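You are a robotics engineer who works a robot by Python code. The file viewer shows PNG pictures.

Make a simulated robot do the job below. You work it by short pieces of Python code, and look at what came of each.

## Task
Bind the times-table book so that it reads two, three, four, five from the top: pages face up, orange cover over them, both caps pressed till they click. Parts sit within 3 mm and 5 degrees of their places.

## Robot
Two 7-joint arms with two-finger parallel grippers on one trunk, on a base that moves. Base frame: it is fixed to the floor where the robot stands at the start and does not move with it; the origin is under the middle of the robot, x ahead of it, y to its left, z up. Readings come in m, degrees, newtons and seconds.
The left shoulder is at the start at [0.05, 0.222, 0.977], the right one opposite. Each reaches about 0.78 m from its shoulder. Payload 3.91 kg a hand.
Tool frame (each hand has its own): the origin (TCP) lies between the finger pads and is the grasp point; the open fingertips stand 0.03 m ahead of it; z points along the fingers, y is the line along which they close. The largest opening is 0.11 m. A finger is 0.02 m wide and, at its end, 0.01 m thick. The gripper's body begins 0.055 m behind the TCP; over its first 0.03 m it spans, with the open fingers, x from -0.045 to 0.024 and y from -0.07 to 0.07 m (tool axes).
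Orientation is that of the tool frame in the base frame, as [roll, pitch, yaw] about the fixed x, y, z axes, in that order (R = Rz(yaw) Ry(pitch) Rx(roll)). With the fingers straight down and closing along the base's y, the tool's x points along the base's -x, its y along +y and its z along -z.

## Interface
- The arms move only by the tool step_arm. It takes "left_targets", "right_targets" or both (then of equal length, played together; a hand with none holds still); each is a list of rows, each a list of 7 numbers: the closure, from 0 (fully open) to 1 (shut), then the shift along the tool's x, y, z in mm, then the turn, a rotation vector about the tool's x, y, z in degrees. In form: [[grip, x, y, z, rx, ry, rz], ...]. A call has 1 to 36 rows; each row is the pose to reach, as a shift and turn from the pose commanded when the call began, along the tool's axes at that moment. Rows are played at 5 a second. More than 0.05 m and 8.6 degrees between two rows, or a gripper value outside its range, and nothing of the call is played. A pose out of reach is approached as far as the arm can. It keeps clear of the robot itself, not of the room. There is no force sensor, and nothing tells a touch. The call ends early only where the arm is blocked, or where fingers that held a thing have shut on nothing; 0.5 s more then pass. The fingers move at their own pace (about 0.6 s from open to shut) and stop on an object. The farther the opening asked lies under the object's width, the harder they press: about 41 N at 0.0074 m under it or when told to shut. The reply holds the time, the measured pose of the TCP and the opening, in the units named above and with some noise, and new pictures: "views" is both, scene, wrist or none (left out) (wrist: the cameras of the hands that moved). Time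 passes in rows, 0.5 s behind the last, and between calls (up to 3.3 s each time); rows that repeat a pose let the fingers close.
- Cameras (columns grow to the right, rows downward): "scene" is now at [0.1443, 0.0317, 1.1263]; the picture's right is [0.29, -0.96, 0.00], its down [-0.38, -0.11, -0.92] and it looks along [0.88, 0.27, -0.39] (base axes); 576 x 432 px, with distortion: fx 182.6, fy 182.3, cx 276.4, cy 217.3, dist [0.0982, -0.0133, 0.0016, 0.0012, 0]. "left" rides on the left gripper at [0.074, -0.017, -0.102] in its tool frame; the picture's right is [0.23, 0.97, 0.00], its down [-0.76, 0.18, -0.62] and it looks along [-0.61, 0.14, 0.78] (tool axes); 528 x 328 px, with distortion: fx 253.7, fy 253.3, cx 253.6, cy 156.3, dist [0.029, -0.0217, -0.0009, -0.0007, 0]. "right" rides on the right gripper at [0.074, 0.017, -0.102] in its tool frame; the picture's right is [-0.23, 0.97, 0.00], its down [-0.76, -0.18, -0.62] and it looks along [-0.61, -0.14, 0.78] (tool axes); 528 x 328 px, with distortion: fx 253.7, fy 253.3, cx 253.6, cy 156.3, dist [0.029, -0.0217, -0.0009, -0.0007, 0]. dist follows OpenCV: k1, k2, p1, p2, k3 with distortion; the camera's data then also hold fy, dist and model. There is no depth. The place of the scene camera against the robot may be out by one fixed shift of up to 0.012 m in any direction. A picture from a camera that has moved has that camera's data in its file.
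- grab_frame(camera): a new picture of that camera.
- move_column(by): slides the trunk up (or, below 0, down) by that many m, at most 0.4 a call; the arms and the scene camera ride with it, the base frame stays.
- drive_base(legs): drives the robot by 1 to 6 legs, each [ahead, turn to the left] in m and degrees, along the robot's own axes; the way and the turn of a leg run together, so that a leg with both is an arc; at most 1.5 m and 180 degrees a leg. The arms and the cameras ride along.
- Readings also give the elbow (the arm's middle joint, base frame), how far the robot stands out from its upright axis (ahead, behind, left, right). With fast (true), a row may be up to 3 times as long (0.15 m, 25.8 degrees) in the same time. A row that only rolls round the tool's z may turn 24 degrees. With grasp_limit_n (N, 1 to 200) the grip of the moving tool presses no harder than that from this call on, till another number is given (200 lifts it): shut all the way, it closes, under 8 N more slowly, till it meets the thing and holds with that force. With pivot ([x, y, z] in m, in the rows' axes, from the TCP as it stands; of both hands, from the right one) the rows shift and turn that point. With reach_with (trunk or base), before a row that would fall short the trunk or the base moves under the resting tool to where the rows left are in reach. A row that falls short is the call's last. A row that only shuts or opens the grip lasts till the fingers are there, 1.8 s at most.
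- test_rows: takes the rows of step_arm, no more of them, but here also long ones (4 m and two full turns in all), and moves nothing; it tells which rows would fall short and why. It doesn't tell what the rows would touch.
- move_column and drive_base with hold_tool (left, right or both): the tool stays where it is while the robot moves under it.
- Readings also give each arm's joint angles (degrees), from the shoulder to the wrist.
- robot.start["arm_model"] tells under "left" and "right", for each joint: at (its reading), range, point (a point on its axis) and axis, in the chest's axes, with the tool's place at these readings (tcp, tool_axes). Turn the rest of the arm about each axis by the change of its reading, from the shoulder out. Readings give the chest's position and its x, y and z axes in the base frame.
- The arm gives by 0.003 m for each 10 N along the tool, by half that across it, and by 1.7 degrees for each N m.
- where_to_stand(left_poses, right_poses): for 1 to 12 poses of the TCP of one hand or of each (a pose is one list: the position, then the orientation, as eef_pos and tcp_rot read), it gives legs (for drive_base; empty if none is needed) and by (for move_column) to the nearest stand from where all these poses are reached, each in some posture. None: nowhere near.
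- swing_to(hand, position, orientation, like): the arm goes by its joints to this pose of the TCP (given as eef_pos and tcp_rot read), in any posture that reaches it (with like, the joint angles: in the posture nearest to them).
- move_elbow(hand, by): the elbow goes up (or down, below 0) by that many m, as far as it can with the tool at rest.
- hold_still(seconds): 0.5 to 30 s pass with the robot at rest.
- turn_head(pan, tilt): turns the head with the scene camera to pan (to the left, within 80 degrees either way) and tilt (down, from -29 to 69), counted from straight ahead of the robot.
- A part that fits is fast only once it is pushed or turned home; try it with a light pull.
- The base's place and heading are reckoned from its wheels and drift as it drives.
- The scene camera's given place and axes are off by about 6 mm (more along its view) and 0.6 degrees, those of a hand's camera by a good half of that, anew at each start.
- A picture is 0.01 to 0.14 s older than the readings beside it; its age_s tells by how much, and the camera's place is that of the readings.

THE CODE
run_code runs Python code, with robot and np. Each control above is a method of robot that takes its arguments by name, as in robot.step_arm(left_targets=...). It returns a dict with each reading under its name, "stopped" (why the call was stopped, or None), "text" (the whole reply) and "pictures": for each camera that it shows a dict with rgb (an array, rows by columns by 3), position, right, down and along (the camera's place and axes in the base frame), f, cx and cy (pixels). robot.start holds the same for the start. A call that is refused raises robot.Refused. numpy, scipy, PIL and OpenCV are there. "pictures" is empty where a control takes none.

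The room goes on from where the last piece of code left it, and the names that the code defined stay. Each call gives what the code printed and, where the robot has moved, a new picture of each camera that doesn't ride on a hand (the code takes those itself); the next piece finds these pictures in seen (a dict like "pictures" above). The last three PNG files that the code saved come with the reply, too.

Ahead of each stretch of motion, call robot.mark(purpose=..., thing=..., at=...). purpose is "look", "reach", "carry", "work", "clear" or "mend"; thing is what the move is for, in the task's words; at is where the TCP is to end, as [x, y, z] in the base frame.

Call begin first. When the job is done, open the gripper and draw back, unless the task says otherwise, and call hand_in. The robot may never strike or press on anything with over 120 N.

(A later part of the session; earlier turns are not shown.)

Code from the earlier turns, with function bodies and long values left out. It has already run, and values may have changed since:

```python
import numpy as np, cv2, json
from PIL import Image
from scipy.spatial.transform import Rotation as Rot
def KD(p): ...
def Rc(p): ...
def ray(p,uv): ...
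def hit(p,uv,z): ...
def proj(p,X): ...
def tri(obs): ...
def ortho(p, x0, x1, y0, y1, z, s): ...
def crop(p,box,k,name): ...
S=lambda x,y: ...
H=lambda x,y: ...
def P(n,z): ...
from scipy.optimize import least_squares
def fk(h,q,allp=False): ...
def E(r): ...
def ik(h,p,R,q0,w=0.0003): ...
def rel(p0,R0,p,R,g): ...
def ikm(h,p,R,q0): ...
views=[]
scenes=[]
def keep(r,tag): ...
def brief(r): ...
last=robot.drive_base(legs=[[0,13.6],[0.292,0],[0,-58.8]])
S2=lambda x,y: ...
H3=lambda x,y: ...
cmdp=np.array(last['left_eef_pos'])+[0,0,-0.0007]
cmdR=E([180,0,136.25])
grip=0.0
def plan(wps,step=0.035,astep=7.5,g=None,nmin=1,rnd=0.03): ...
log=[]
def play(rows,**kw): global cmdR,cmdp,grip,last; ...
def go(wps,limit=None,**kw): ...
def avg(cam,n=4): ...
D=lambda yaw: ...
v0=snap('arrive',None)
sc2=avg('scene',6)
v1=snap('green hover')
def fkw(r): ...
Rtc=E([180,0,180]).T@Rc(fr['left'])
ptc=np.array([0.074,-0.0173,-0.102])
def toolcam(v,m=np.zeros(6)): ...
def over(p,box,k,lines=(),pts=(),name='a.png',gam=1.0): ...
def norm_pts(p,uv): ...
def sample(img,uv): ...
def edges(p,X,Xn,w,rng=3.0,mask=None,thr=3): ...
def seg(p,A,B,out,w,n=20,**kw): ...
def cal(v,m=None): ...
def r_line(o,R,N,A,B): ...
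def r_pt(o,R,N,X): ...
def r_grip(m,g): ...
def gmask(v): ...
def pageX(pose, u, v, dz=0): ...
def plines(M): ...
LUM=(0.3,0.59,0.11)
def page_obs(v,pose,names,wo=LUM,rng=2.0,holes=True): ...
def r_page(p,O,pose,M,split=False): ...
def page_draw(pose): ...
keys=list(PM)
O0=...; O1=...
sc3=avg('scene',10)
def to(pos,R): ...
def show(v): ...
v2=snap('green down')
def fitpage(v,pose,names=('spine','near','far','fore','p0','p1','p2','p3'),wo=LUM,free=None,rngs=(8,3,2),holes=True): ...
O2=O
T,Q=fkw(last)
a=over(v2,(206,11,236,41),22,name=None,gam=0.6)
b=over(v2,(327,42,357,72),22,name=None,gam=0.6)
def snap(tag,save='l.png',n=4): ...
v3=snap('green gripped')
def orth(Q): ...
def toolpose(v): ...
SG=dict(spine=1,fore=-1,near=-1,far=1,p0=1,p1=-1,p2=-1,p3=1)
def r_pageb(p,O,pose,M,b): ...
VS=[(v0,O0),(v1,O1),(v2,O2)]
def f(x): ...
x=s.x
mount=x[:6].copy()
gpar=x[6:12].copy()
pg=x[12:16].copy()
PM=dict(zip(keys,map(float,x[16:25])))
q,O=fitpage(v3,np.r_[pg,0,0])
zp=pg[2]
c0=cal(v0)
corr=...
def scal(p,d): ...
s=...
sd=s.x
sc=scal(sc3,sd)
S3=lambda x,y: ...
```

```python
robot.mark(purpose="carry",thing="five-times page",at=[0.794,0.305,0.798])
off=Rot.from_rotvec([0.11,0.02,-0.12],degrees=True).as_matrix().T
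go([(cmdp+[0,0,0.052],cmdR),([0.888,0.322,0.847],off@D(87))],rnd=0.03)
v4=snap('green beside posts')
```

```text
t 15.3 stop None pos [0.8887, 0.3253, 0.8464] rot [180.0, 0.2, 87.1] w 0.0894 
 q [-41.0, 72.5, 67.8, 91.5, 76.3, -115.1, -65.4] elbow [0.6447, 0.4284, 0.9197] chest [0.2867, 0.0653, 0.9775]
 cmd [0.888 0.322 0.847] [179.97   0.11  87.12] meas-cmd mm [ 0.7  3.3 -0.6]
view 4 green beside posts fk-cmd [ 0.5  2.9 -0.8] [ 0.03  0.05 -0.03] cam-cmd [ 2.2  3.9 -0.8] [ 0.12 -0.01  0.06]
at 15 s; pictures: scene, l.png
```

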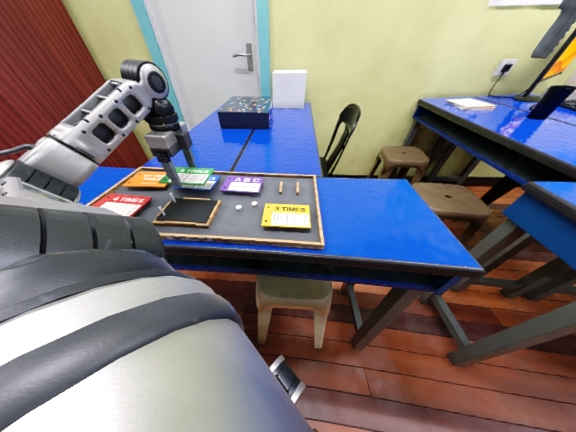

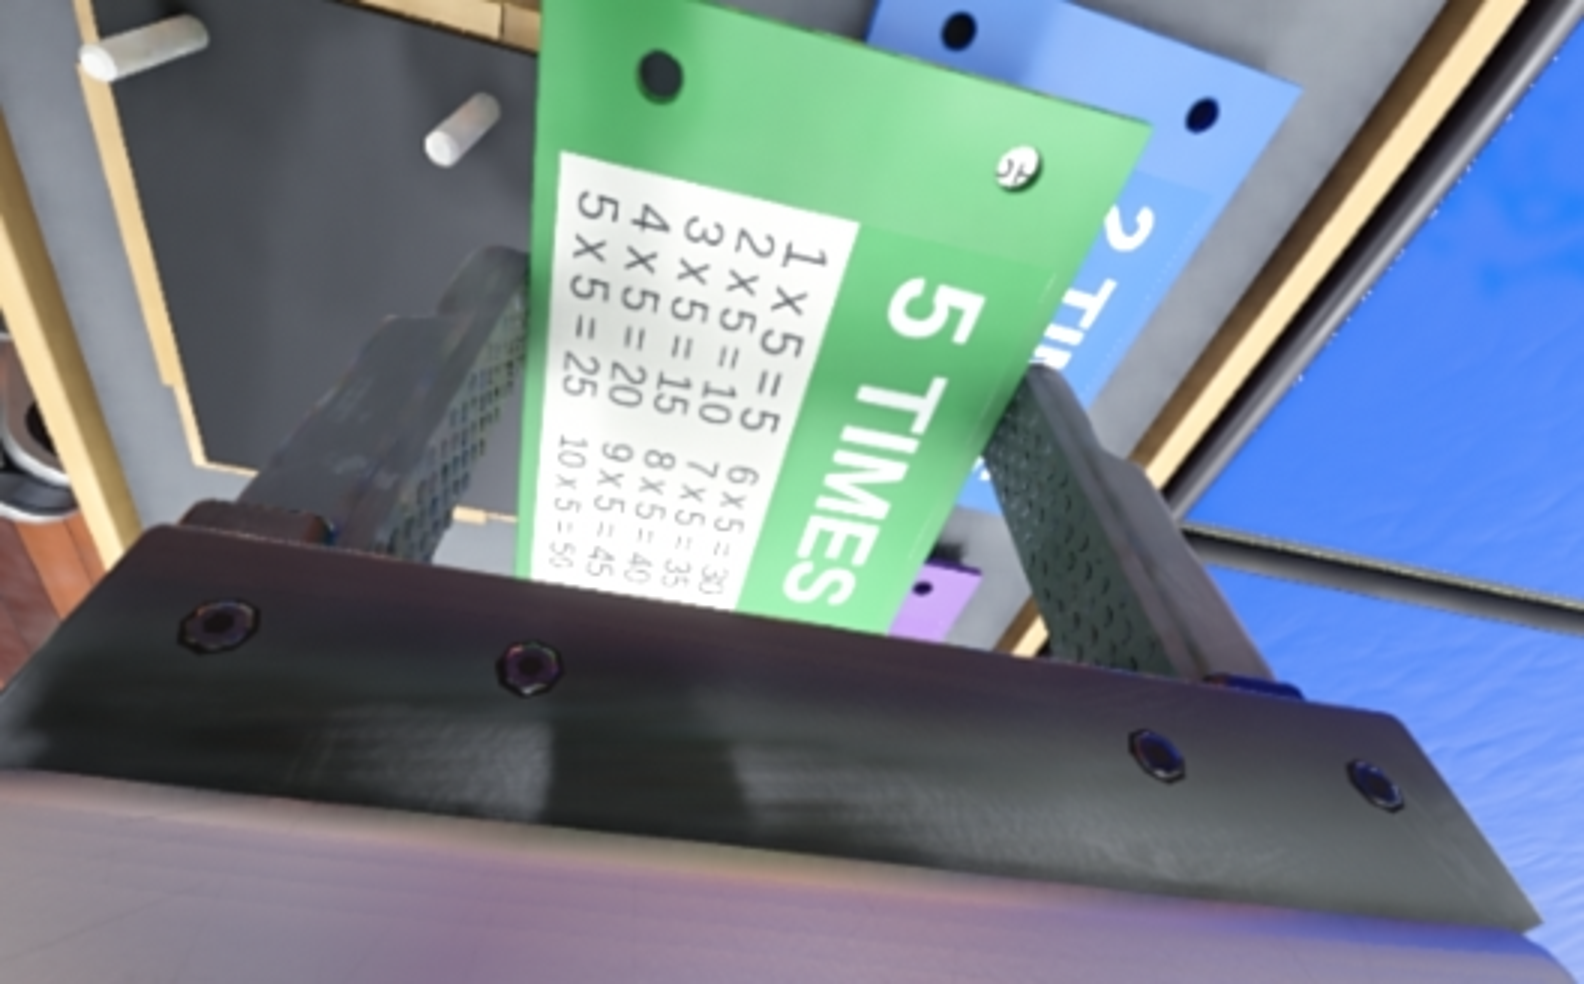

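```python
a=over(v4,(20,0,80,35),20,name=None); b=over(v4,(125,25,185,60),20,name=None); Image.fromarray(np.vstack([a,b])).save('a.png')
c4=cal(v4)
Image.fromarray(ortho(c4,0.72,0.88,0.21,0.39,0.767,0.00015)).save('b.png')
for z in (0.764,0.767,0.77):
    print(z,[hit(c4,H3(*u),z)[:2] for u in [(187,33),(483,110),(207,462)]])
for z in (0.794,0.797,0.80):
    print(z,[hit(c4,H3(*u),z)[:2] for u in [(97,63),(441,150)]])
sc4=avg('scene',8); scenes.append(sc4); over(sc4,(90,160,330,250),6,name='c.png');
```

```text
0.764 [array([0.7622, 0.3474]), array([0.8212, 0.3433]), array([0.7365, 0.2289])]
0.767 [array([0.7641, 0.3482]), array([0.8221, 0.3442]), array([0.7387, 0.2317])]
0.77 [array([0.7659, 0.349 ]), array([0.8229, 0.3451]), array([0.741 , 0.2345])]
0.794 [array([0.7639, 0.3479]), array([0.8219, 0.3437])]
0.797 [array([0.7661, 0.3489]), array([0.8229, 0.3448])]
0.8 [array([0.7683, 0.3499]), array([0.824 , 0.3458])]
at 15 s; pictures: a.png, b.png, c.png
```

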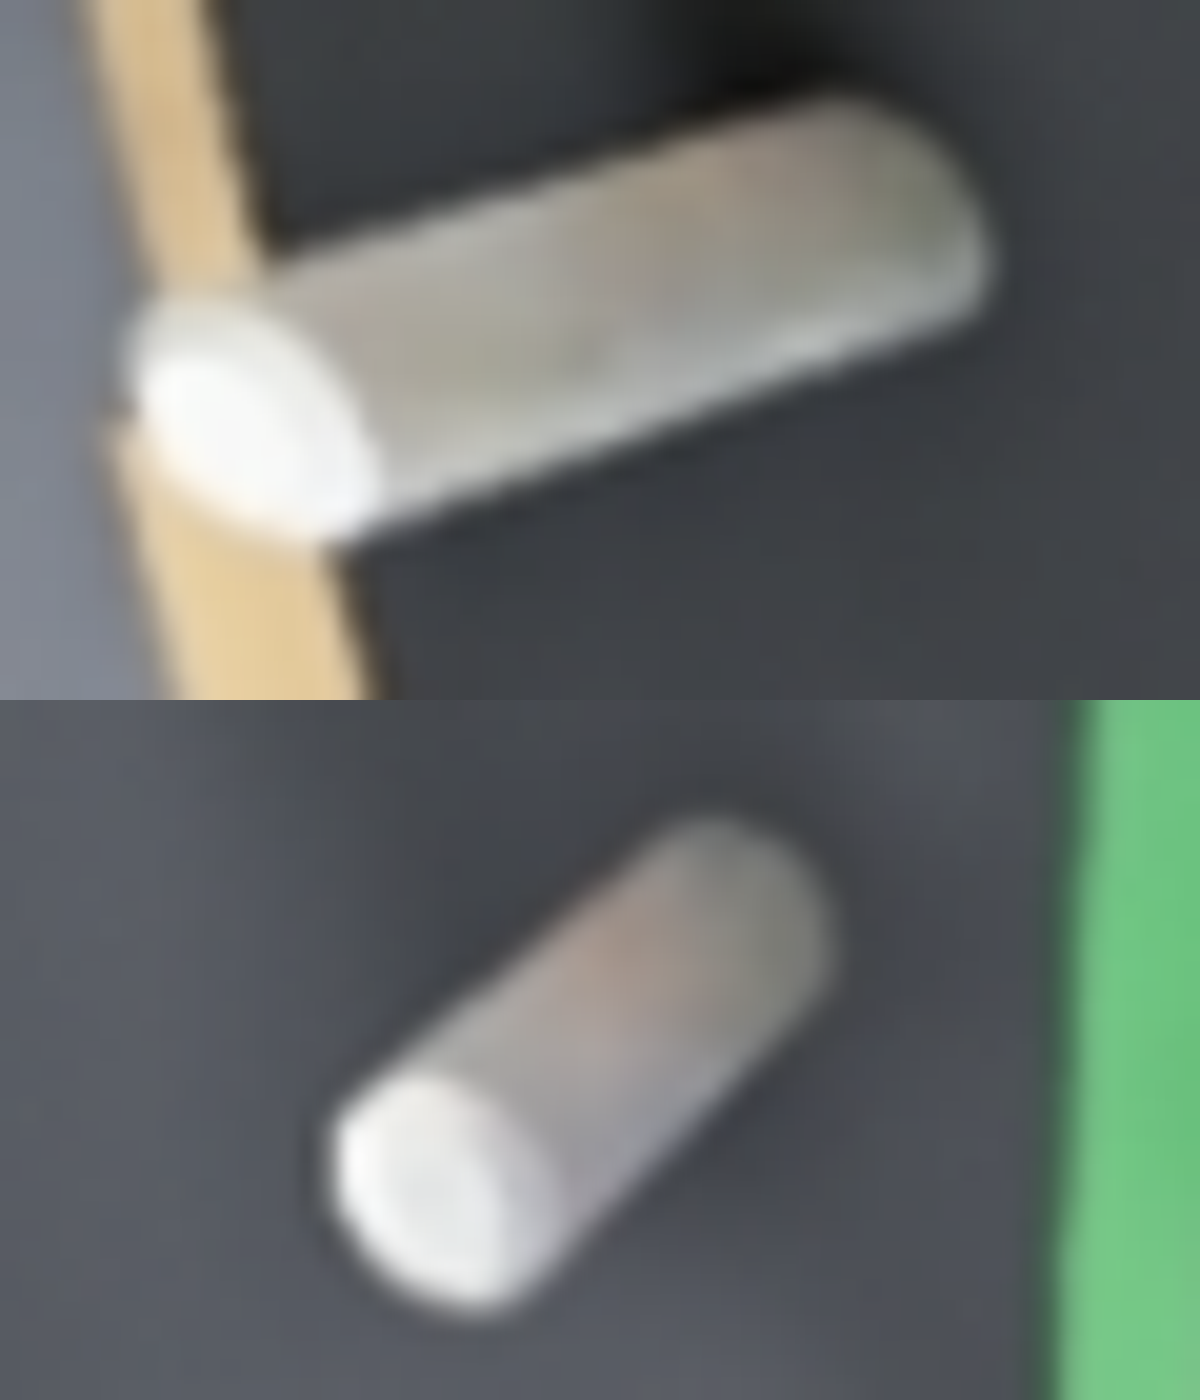

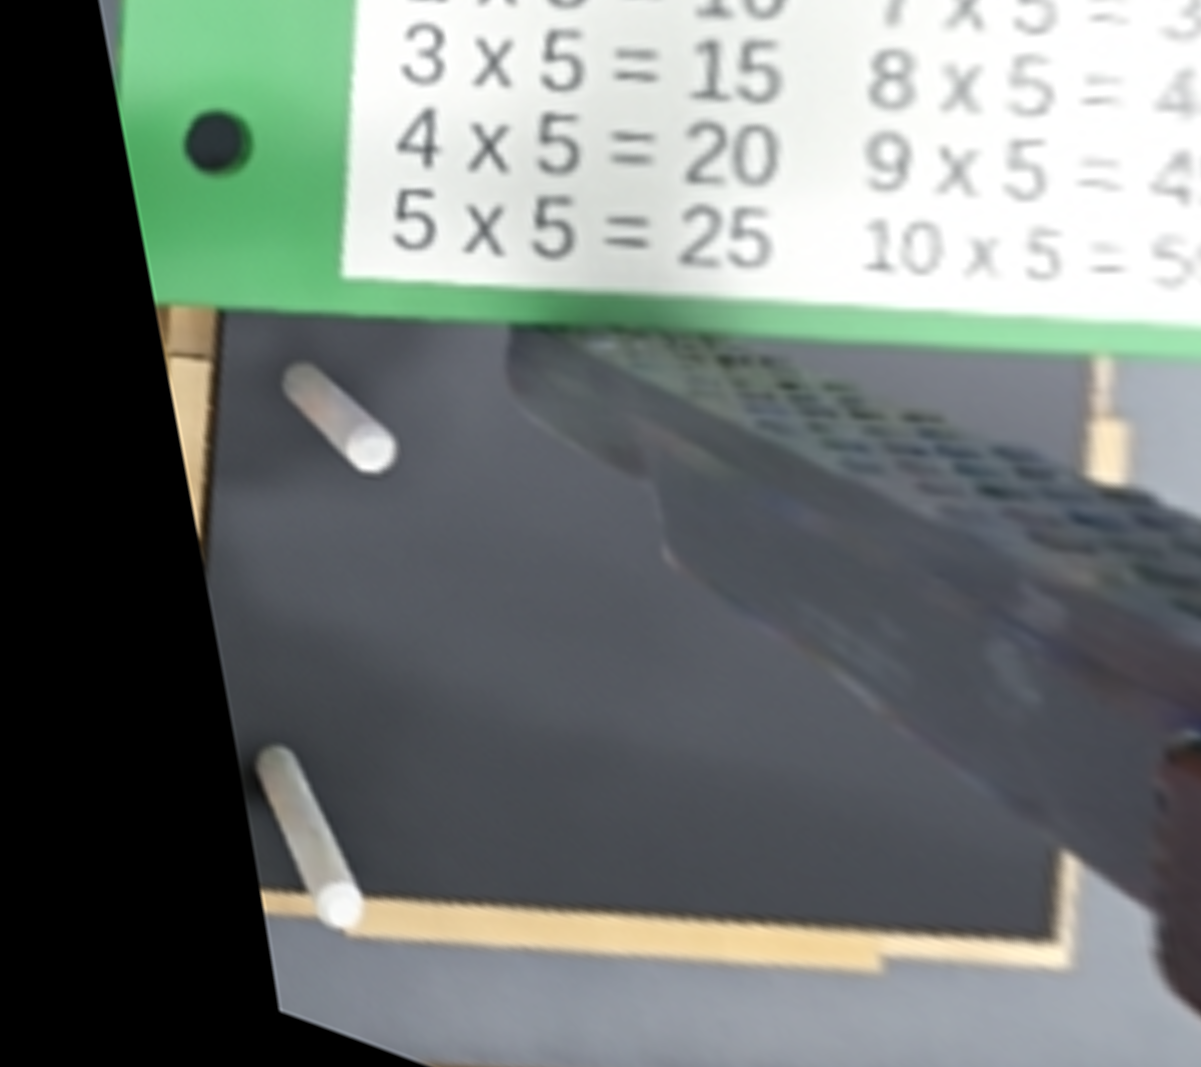

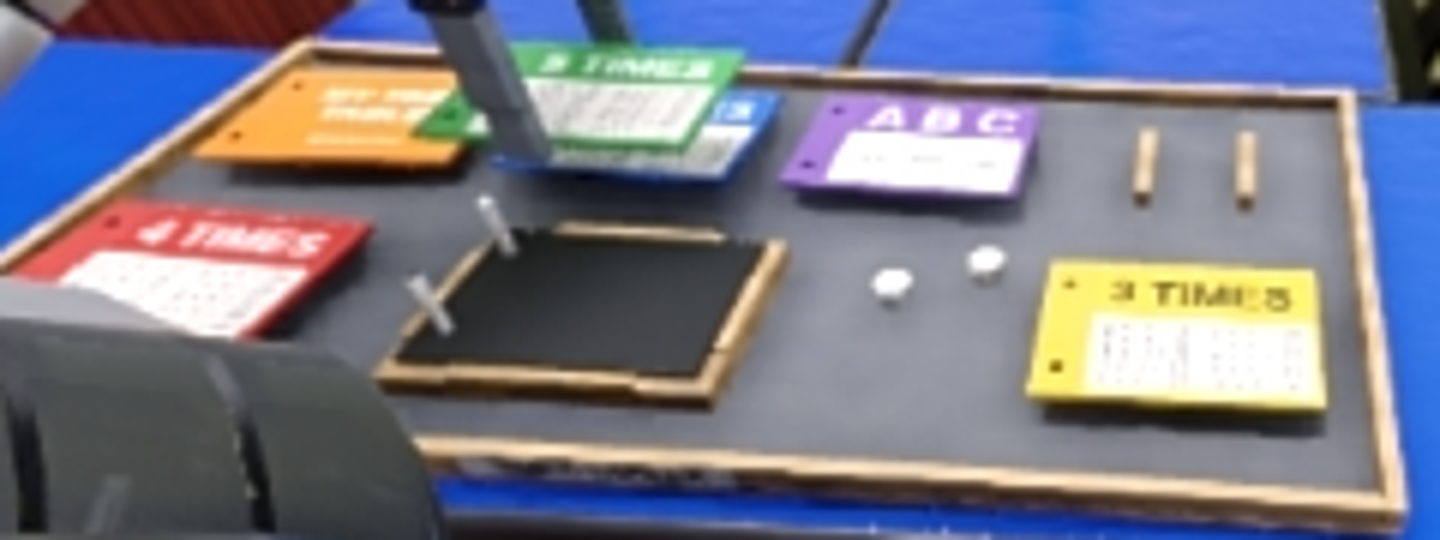

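```python
from scipy.spatial import ConvexHull
ANG=np.linspace(0,2*np.pi,48,endpoint=False)
def circ(c,r,ax=None):
    return np.array(c)+r*np.c_[np.cos(ANG),np.sin(ANG),0*ANG]
def postpts(pb,s,Q,z0=None):
    c=pageX(pb[:4],0,s*PM['hs']/2); z0=c[2] if z0 is None else z0
    return np.vstack([circ([c[0],c[1],z0],Q[0]),circ(c+[0,0,Q[1]],Q[0]),circ(c+[0,0,Q[2]],Q[3])])
def hull_obs(p,X,w=LUM,rng=2.0,mask=None,n=60,thr=4,both=False):
    u=proj(p,X); h=ConvexHull(u).vertices; Pq=np.vstack([X[h],X[h[:1]]]); U=np.vstack([u[h],u[h[:1]]])
    c=np.r_[0,np.cumsum(np.linalg.norm(np.diff(U,axis=0),axis=1))]; t=np.linspace(0,c[-1],n)
    Y=np.stack([np.interp(t,c,Pq[:,k]) for k in range(3)],1)
    return edges(p,Y,Y+(Y-X.mean(0))*0.05,w,rng=rng,mask=mask,thr=thr)
def r_hull(p,N,X):
    Y=(X-p['position'])@np.array([p['right'],p['down'],p['along']]).T; eq=ConvexHull(Y[:,:2]/Y[:,2:]).equations
    return (N@eq.T).max(1)*253.5
pb=np.array([0.7945,0.347,0.770,np.radians(86.1)]); PQ=np.array([0.0027,0.0255,0.027,0.0017]); CV=dict(PM)
for rg in (3,2,1.5):
    HO={s:norm_pts(v4,hull_obs(c4,postpts(pb,s,PQ),rng=rg)) for s in (-1,1)}
    TO={s:norm_pts(v4,hull_obs(c4,postpts(pb,s,PQ)[48:],rng=1.2,n=30)) for s in (-1,)}
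    eN=norm_pts(v4,seg(c4,pageX(pb,-0.025,-CV['W']/2),pageX(pb,-0.11,-CV['W']/2),(1,0,0),LUM,rng=rg))
    def f(x):
        return np.r_[np.concatenate([r_hull(c4,HO[s],postpts(x[:4],s,x[4:8])) for s in HO]+[r_hull(c4,TO[s],postpts(x[:4],s,x[4:8])[48:]) for s in TO])/0.2,r_page(c4,{'near':eN},x[:4],dict(PM,W=x[8]))/0.2,(x[7]-0.0017)/0.0005,(x[6]-x[5]-0.0015)/0.0005]
    s=least_squares(f,np.r_[pb,PQ,CV['W']],x_scale=1e-3,loss='cauchy',ftol=1e-12,xtol=1e-12); pb=s.x[:4].copy();PQ=s.x[4:8].copy();CV['W']=s.x[8]
    print(pb[:3],np.degrees(pb[3]),PQ*1000,CV['W'],s.cost)
Ls=[np.vstack([x,x[:1]]) for s in (-1,1) for x in postpts(pb,s,PQ).reshape(3,-1,3)]
a=over(c4,(20,0,80,35),20,Ls,name=None); b=over(c4,(125,25,185,60),20,Ls,name=None); Image.fromarray(np.vstack([a,b])).save('a.png')
def inhand(v,t0=(0.0432,0.0005,0.0245),names=('near','far','p0','p2','p3'),**kw):
    c=cal(v); e=Rot.from_matrix(c['Rt']).as_euler('xyz')
    q,O=fitpage(v,np.r_[c['Tt']+c['Rt']@np.array(t0),e[2],0,0],names=names,**kw)
    Rp=D(np.degrees(q[3]))@cv2.Rodrigues(np.array([q[4],q[5],0.]))[0]
    th=c['Rt'].T@(q[:3]-c['Tt']); Rh=c['Rt'].T@Rp; print('  rot in tool',Rot.from_matrix(Rh).as_rotvec(degrees=True).round(2)); return th,Rh
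th,Rh=inhand(v3,rngs=(2,1.5),holes=False); th,Rh=inhand(v4,rngs=(1.5,1),holes=False,names=('near','p0','p2','p3')); th,Rh=inhand(v3,rngs=(2,1.5),holes=False,names=('near','p0','p2','p3'));th,Rh=inhand(v3,rngs=(2,1.5),names=('spine','near','far','p0','p2','p3'))
print('blue holes',[hit(c4,H3(*u),zp) for u in [(958,31),(1202,114)]],'purple',hit(c4,H3(922,588),zp),hit(cal(v0),H3(1306,129),zp))
```

```text
[0.7959 0.3478 0.7716] 86.07270049006597 [ 2.9408 27.6081 29.1081  1.7   ] 0.09250869569542647 24.355215812677137
[0.7959 0.3478 0.7716] 86.0990635707168 [ 2.9246 27.763  29.3307  1.7773] 0.09261535286827743 36.221054619052936
[0.7959 0.3478 0.7716] 86.09906609316813 [ 2.9258 27.7438 29.3268  1.7675] 0.09261678013911345 36.34404084482051
   {'near': (16, 0.01, 0.14), 'far': (16, -0.02, 0.17), 'p0': (24, -0.0, 0.09), 'p2': (23, -0.01, 0.16), 'p3': (23, 0.02, 0.06)}
  pose [0.9184 0.0732 0.771 ] [88.02  0.21  0.23] in tool mm [43.14  0.48 24.64]
  rot in tool [0.03 0.47 0.19]
   {'near': (16, -0.07, 0.34), 'p0': (24, 0.0, 0.06), 'p2': (23, 0.02, 0.19), 'p3': (23, -0.0, 0.07)}
  pose [0.8912 0.3679 0.8212] [86.9   0.28  0.02] in tool mm [43.11  0.5  24.97]
  rot in tool [0.25 0.1  0.19]
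   {'near': (16, 0.01, 0.15), 'p0': (24, 0.0, 0.08), 'p2': (23, -0.0, 0.15), 'p3': (23, 0.0, 0.06)}
  pose [0.9184 0.0732 0.7708] [88.02  0.6   0.18] in tool mm [43.12  0.52 24.84]
  rot in tool [0.43 0.42 0.19]
   {'spine': (18, 0.03, 0.11), 'near': (16, -0.02, 0.12), 'far': (16, -0.01, 0.17), 'p0': (24, 0.02, 0.09), 'p2': (23, -0.02, 0.17), 'p3': (23, 0.05, 0.06), 'h-1': (20, 0.08, 0.19), 'h1': (20, 0.01, 0.17)}
  pose [0.9184 0.0733 0.7711] [88.03  0.29  0.3 ] in tool mm [43.19  0.49 24.54]
  rot in tool [0.11 0.54 0.18]
blue holes [array([0.9162, 0.3769, 0.7697]), array([0.972 , 0.3713, 0.7697])] purple [0.9592 0.2201 0.7697] [0.9598 0.2202 0.7697]
at 15 s; pictures: a.png
```

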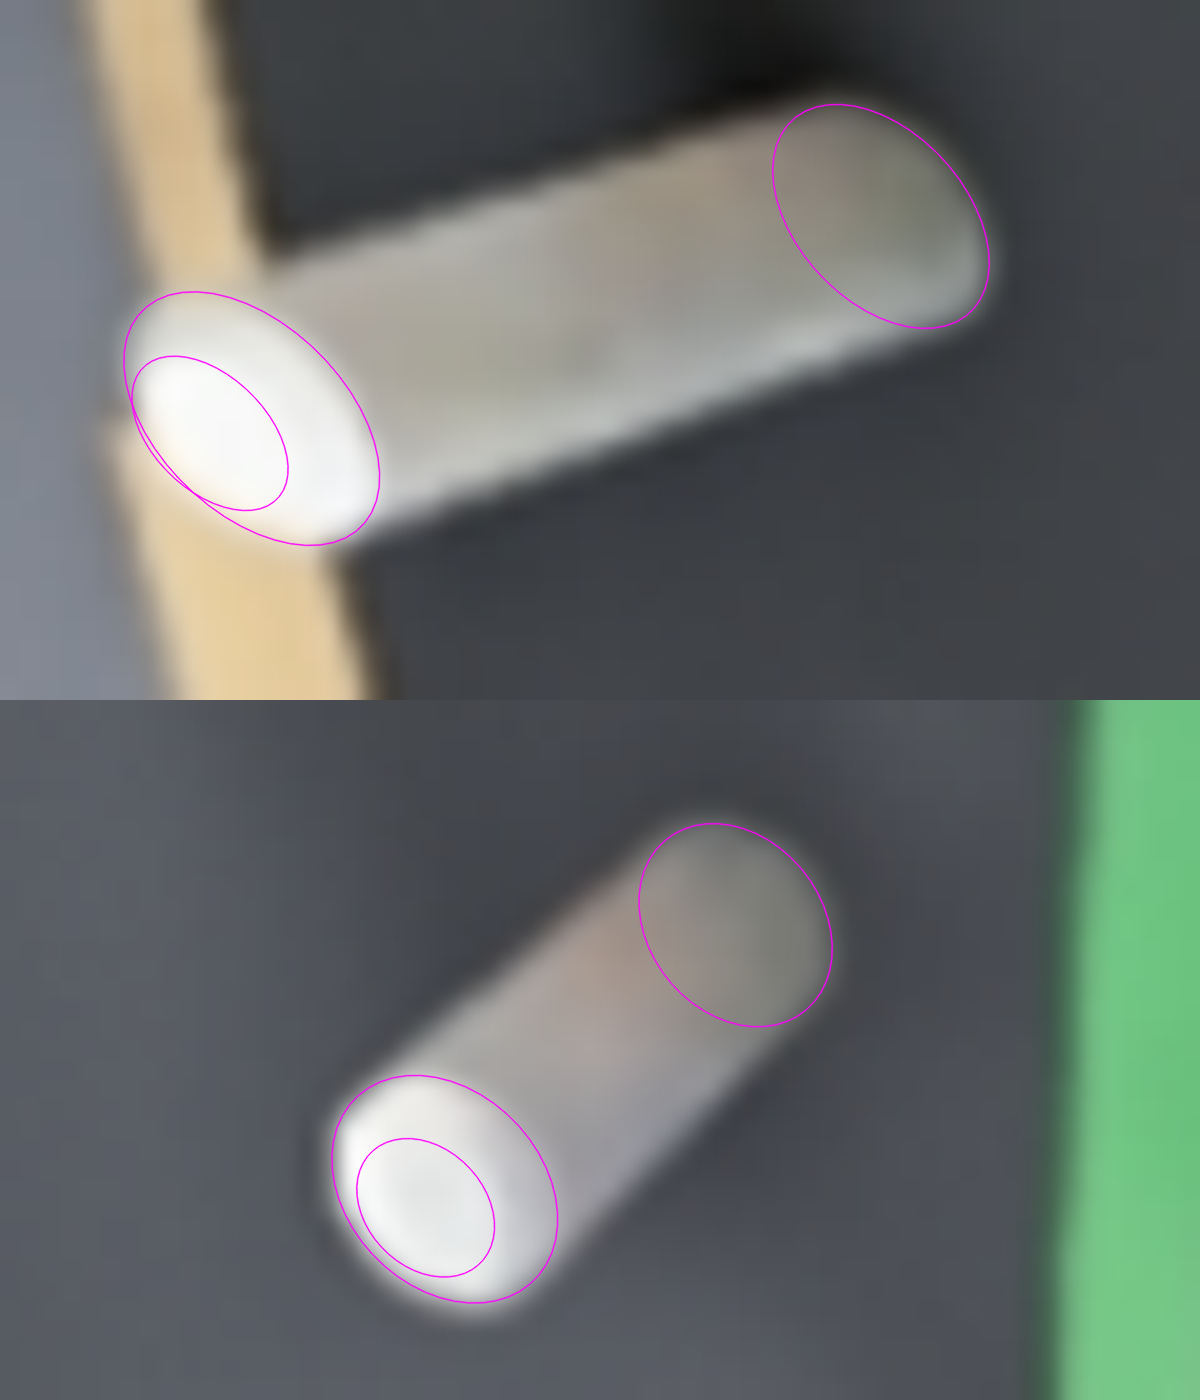

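```python
import inspect
def plan(wps,step=0.035,astep=7.5,g=None,nmin=1,rnd=0.03):
    Ps=[cmdp]+[np.array(w[0],float) for w in wps]; Rs=[cmdR]+[w[1] for w in wps]
    X=np.array([np.r_[p,Rot.from_matrix(cmdR.T@R).as_rotvec(degrees=True)] for p,R in zip(Ps,Rs)])
    pts=[X[0]]; rn=np.broadcast_to(rnd,(max(1,len(X)-2),))
    for i in range(1,len(X)-1):
        a=min(0.5,rn[i-1]/max(np.linalg.norm(X[i,:3]-X[i-1,:3]),1e-6)); b=min(0.5,rn[i-1]/max(np.linalg.norm(X[i+1,:3]-X[i,:3]),1e-6))
        A=X[i]+a*(X[i-1]-X[i]); B=X[i]+b*(X[i+1]-X[i])
        for t in np.linspace(0,1,12): pts.append((1-t)**2*A+2*t*(1-t)*X[i]+t*t*B)
    pts.append(X[-1]); pts=np.array(pts); d=np.diff(pts,axis=0)
    c=np.r_[0,np.cumsum(np.maximum(np.linalg.norm(d[:,:3],axis=1)/step,np.linalg.norm(d[:,3:],axis=1)/astep)+1e-9)]
    n=nmin
    while True:
        w=np.minimum(1,np.minimum(np.arange(1,n+1)/2.5,(np.arange(n,0,-1)/4.3)**1.8))
        if w.sum()>=c[-1]: break
        n+=1
    s=np.cumsum(w)/w.sum()
    Y=np.stack([np.interp(s*c[-1],c,pts[:,k]) for k in range(6)],1)
    g1=grip if g is None else g
    return [[float(np.clip(grip+(g1-grip)*min(1,1.5*t),0,1))]+[float(v) for v in cmdR.T@(y[:3]-cmdp)*1000]+[float(v) for v in y[3:]] for y,t in zip(Y,s)]
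Rh_yaw=0.19
Rt=D(86.1+Rh_yaw)   # tool z points down: a page turned +0.19 about it has a yaw smaller by 0.19
Tt=np.array([pb[0],pb[1],0.809])-Rt@np.array([0.04315,0.0005,0.0247]); print(Tt)
go([(Tt-[0.0002,0.0005,-0.0004],off@Rt)],step=0.022)
v5=snap('green over posts')
def holeview(v,name='a.png',z0=0.79):
    c=cal(v); Ls=[np.vstack([x,x[:1]]) for s in (-1,1) for x in postpts(pb,s,PQ,z0).reshape(3,-1,3)[1:]]
    ims=[]
    for s in (-1,1):
        u=proj(c,c['Tt']+c['Rt']@(th+Rh@[0,s*PM['hs']/2,0]))[0].round().astype(int); box=(int(u[0]-14),int(u[1]-14),int(u[0]+14),int(u[1]+14))
        ims.append(np.vstack([over(c,box,20,name=None),over(c,box,20,Ls,name=None)])); print('box',box)
    Image.fromarray(np.hstack(ims)).save(name)
holeview(v5)
```

```text
[0.7926 0.3048 0.8337]
t 17.1 stop None pos [0.7902, 0.3056, 0.8339] rot [179.8, -0.2, 86.7] w 0.0894 
 q [-57.1, 59.3, 81.4, 117.8, 84.2, -115.3, -52.6] elbow [0.5784, 0.4603, 0.9036] chest [0.2867, 0.0654, 0.9779]
 cmd [0.7924 0.3043 0.8341] [179.97   0.11  86.41] meas-cmd mm [-2.2  1.3 -0.2]
view 5 green over posts fk-cmd [-1.9  1.4 -0.9] [ 0.26 -0.06  0.24] cam-cmd [-1.1  0.6 -0. ] [ 0.23 -0.14  0.26]
box (205, 12, 233, 40)
box (325, 42, 353, 70)
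at 17 s; pictures: scene, l.png, a.png
```

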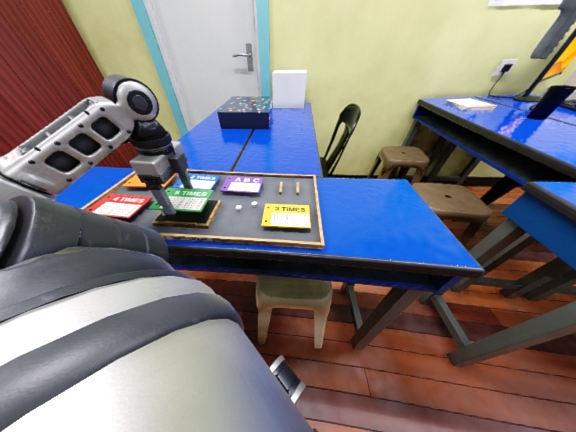

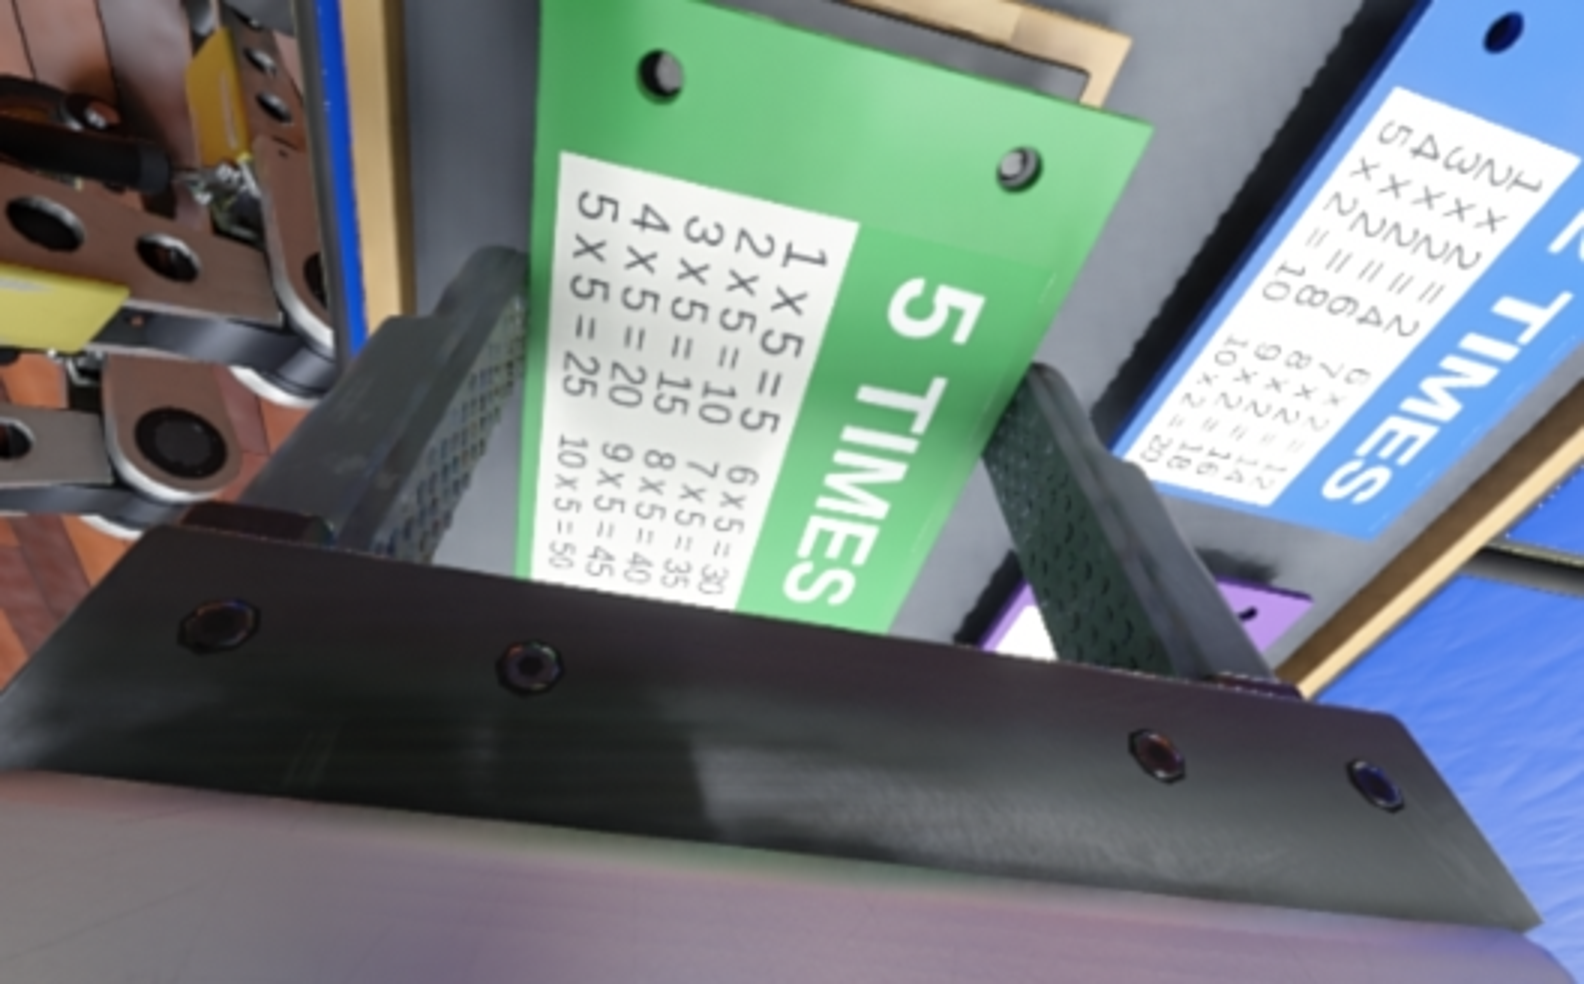

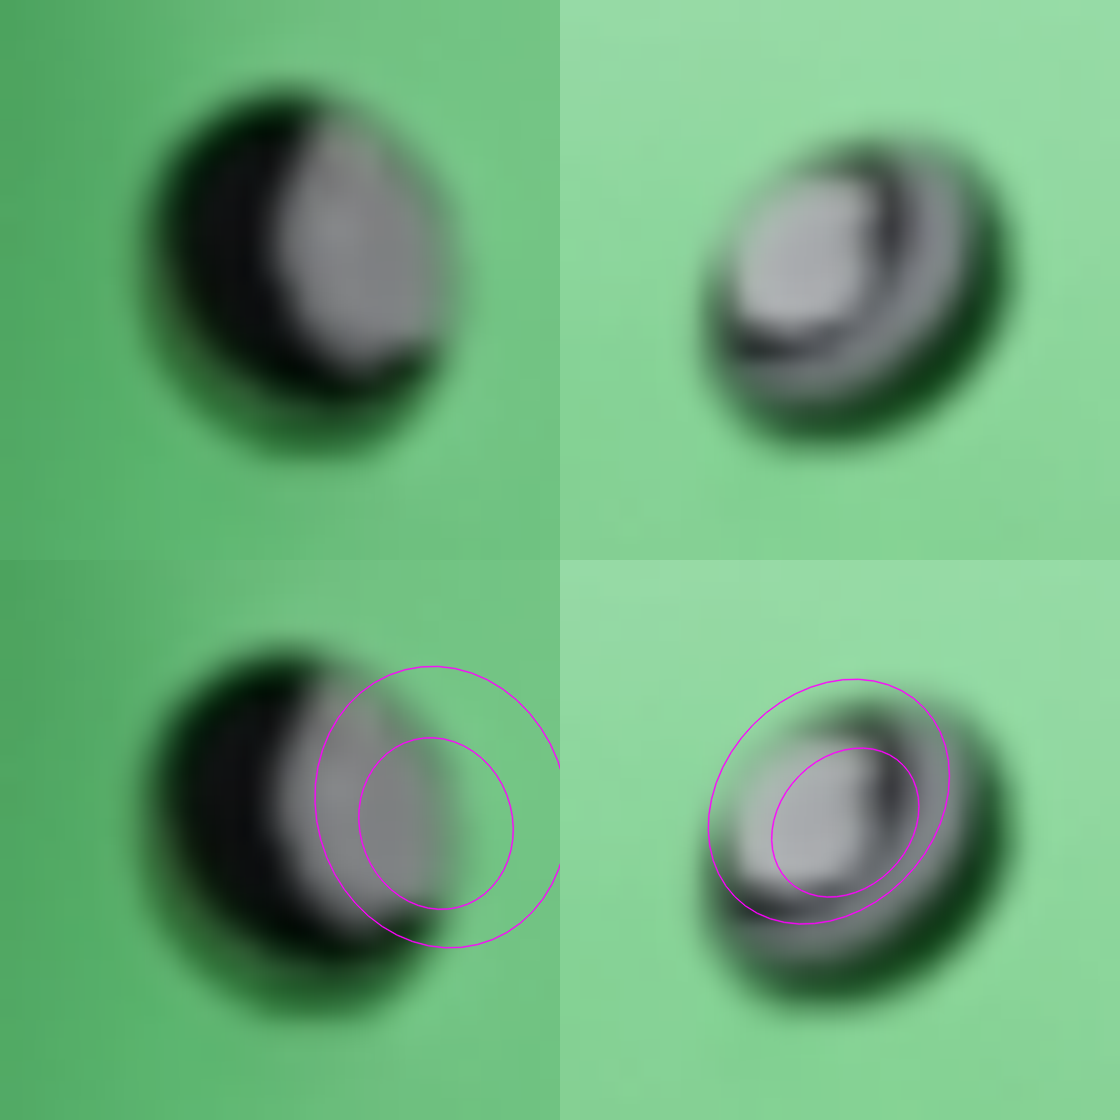

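```python
c5=cal(v5)
B=lambda box,pts,dx=0:[(box[0]+(x-dx)/20-.5,box[1]+y/20-.5) for x,y in pts]
def tipfit(v,near,far,rs=(0,0)):
    c=cal(v); out=[]
    for s,uv,k in ((-1,near,rs[0]),(1,far,rs[1])):
        N=norm_pts(v,uv); X=postpts(pb,s,PQ)[48:] if k==0 else postpts(pb,s,PQ)[96:]
        r=least_squares(lambda d:r_hull(c,N,X+[d[0],d[1],0]),[0,0],x_scale=1e-3)
        tip=X[-48:].mean(0)+[*r.x,0]; hole=c['Tt']+c['Rt']@(th+Rh@[0,s*PM['hs']/2,0.002])
        print(s,'shift vs model',(r.x*1000).round(2),'res',r.fun.round(2),'tip-hole (base mm)',((tip-hole)*1000).round(2)); out.append(tip-hole)
    return out
tipfit(v5,B((205,12),[(315,115),(277,240),(300,320),(355,368),(430,342)]),B((325,42),[(868,190),(868,260),(820,322),(745,317)],560),(0,1))
tipfit(v5,B((205,12),[(315,115),(277,240),(300,320),(355,368)]),B((325,42),[(868,190),(868,260),(820,322),(745,317)],560),(0,0))
pbl=np.array([0.944,0.374,zp,np.radians(84.3)])
q,O=fitpage(v5,pbl,names=('p0','p1','p2','p3','fore','far'),free=[0,1,3],rngs=(3,2),wo=(0,0,1))
print(hit(c5,H3(1503,33),zp))
Image.fromarray(ortho(c5,0.78,0.88,0.32,0.39,0.7716,0.0001)).save('b.png')
print('cover corner',hit(c5,H3(1090,73),0.7716),pageX(pb,0.0118,0.0463))
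```

```text
-1 shift vs model [-1.17  0.28] res [-0.36 -0.44  0.24  0.58 -0.92] tip-hole (base mm) [ 1.22 -0.56 -5.91]
1 shift vs model [-1.13  0.07] res [ 0.42 -0.21  0.14  0.28] tip-hole (base mm) [ 1.24 -1.13 -5.87]
-1 shift vs model [-1.03  0.07] res [ 0.23 -0.27  0.09  0.18] tip-hole (base mm) [ 1.36 -0.77 -5.91]
1 shift vs model [-1.92  0.45] res [-0.72  0.35  0.76 -0.76] tip-hole (base mm) [ 0.45 -0.75 -5.87]
   {'fore': (12, 0.28, 0.1), 'far': (13, 0.32, 0.07), 'p0': (24, -0.07, 0.07), 'p1': (6, -0.18, 0.07), 'p2': (22, -0.11, 0.13), 'p3': (24, -0.16, 0.09), 'h-1': (19, -0.06, 0.23)}
  pose [0.9436 0.3738 0.7697] [84.12] in tool mm [ 76.82 148.82  63.87]
[0.9154 0.3766 0.7697]
cover corner [0.8418 0.3569 0.7716] [0.8429 0.3564 0.7716]
at 17 s; pictures: b.png
```

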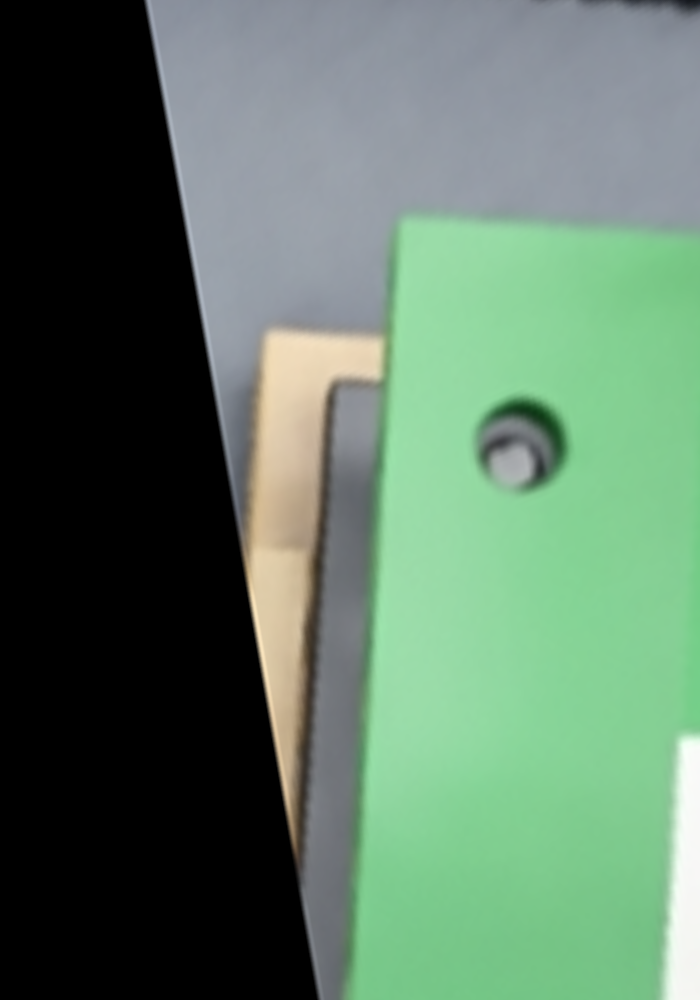

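```python
pb[:2]+=[-0.0008,0.0001]
go([(cmdp+[-0.0003,0.0002,-0.0032],E([0,0,-0.1])@cmdR)],step=0.005,nmin=4)
v6=snap('green at tips'); holeview(v6)
def gap(v):
    c=cal(v)
    for s in (-1,1): print(s,'model tip-hole mm',((postpts(pb,s,PQ)[96:].mean(0)-(c['Tt']+c['Rt']@(th+Rh@[0,s*PM['hs']/2,0.004])))*1000).round(2))
gap(v6)
```

```text
t 18.0 stop None pos [0.7931, 0.3049, 0.8298] rot [179.8, -0.1, 86.2] w 0.0894 
 q [-57.1, 59.3, 80.9, 117.7, 83.9, -114.7, -53.1] elbow [0.5784, 0.4603, 0.9036] chest [0.2868, 0.0654, 0.9779]
 cmd [0.7921 0.3045 0.8309] [179.97   0.11  86.31] meas-cmd mm [ 1.   0.4 -1.1]
view 6 green at tips fk-cmd [-0.1  0.4 -0. ] [ 0.19 -0.19 -0.09] cam-cmd [-0.1  1.4 -1.1] [ 0.28 -0.1  -0.15]
box (205, 12, 233, 40)
box (325, 42, 353, 70)
-1 model tip-hole mm [-0.3  -0.15 -1.45]
1 model tip-hole mm [-0.29 -0.09 -1.54]
at 18 s; pictures: scene, l.png, a.png
```

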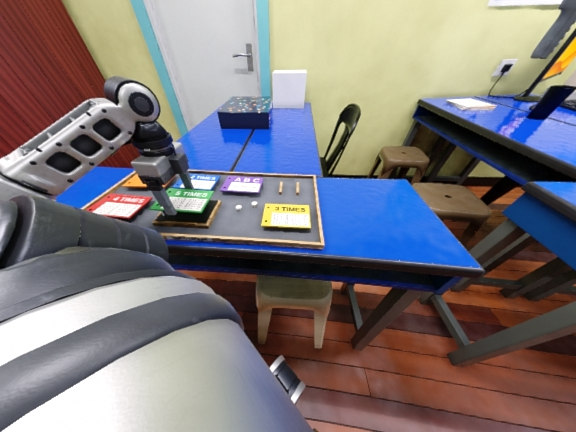

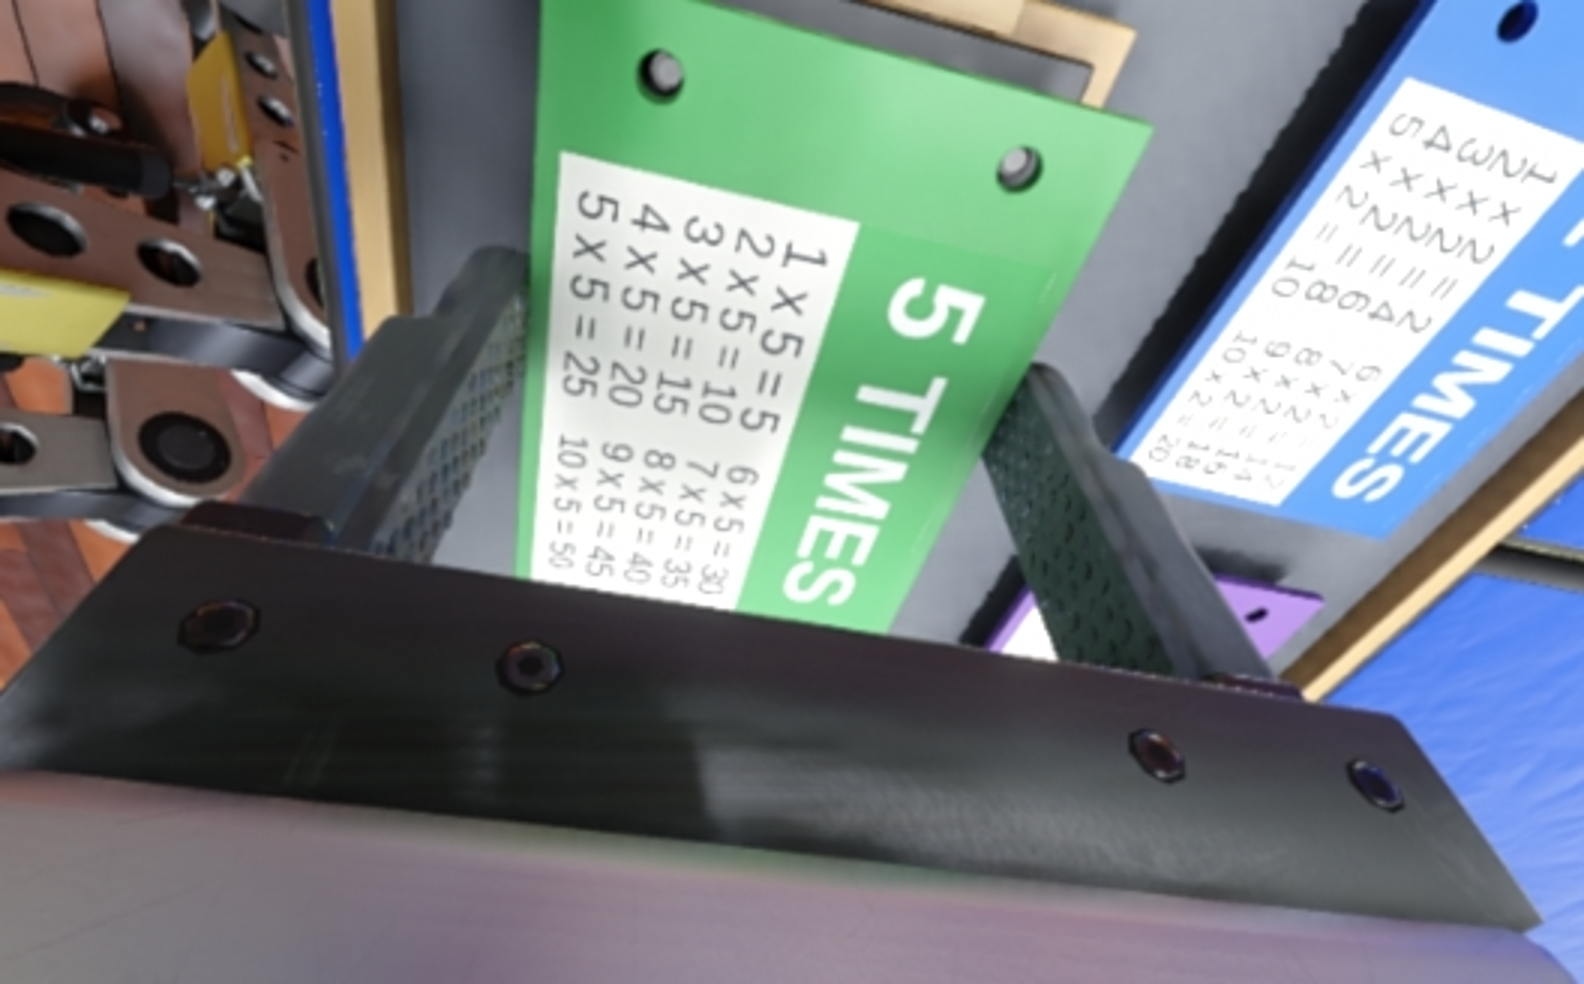

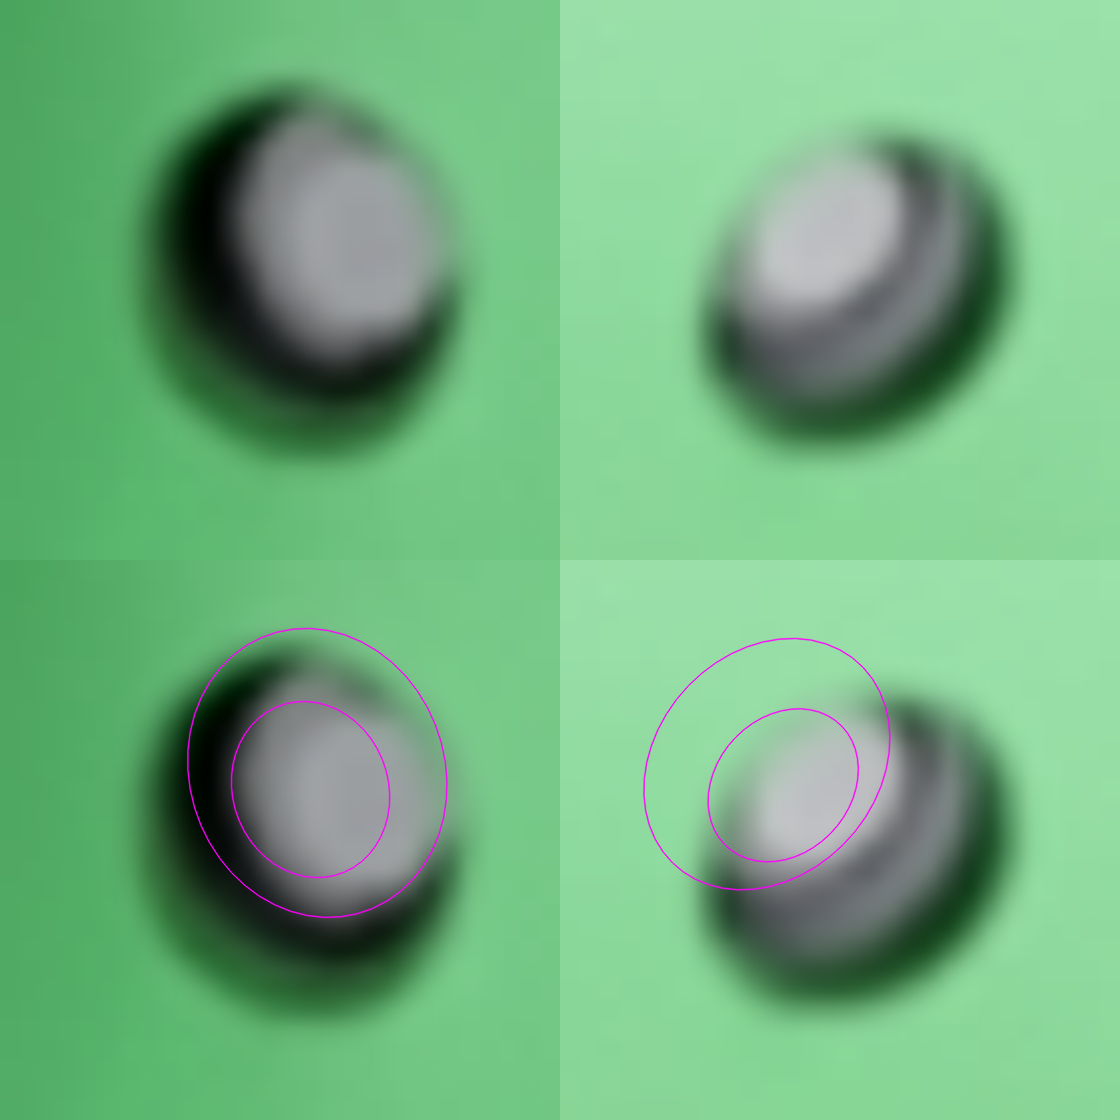

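```python
c6=cal(v6)
tipfit(v6,B((205,12),[(275,120),(233,210),(268,310),(340,362)]),B((325,42),[(893,170),(902,220),(860,285),(805,308)],560),(0,1))
q,O=fitpage(v6,pbl,names=('p0','p1','p2','p3','fore','far'),free=[0,1,3],rngs=(3,2),wo=(0,0,1))
q,O=fitpage(v6,pbl,names=('p0','p1','p2','p3','fore','far'),rngs=(3,2),wo=(0,0,1))
q,O=fitpage(v5,pbl,names=('p0','p1','p2','p3','fore','far'),rngs=(3,2),wo=(0,0,1))
print('cover corner',hit(c6,H3(1093,66),0.7716),hit(c5,H3(1090,73),0.7716))
```

```text
-1 shift vs model [ 1.1  -0.08] res [-0.16  0.17 -0.04 -0.1 ] tip-hole (base mm) [ 0.81 -0.21 -3.44]
1 shift vs model [1.09 0.12] res [ 0.18 -0.04 -0.13  0.22] tip-hole (base mm) [ 0.8   0.05 -3.54]
   {'fore': (14, 0.57, 0.11), 'far': (12, 0.04, 0.13), 'p0': (22, -0.14, 0.07), 'p1': (8, 0.09, 0.08), 'p2': (22, 0.07, 0.12), 'p3': (23, -0.31, 0.08), 'h-1': (14, -0.06, 0.3)}
  pose [0.9452 0.3742 0.7697] [84.24] in tool mm [ 79.19 148.07  61.8 ]
   {'fore': (14, 0.23, 0.11), 'far': (12, 0.28, 0.12), 'p0': (22, -0.07, 0.07), 'p1': (9, -0.27, 0.07), 'p2': (22, -0.03, 0.13), 'p3': (23, -0.2, 0.08), 'h-1': (14, -0.02, 0.31)}
  pose [0.9446 0.3743 0.7703] [84.26] in tool mm [ 79.24 147.48  61.19]
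   {'fore': (13, 0.28, 0.11), 'far': (13, 0.34, 0.1), 'p0': (24, -0.07, 0.07), 'p1': (6, -0.22, 0.08), 'p2': (22, -0.12, 0.13), 'p3': (24, -0.13, 0.09), 'h-1': (19, -0.06, 0.24)}
  pose [0.9436 0.3738 0.7698] [84.13] in tool mm [ 76.82 148.77  63.82]
cover corner [0.8429 0.3572 0.7716] [0.8418 0.3569 0.7716]
at 18 s; pictures: none, as the robot has not moved
```

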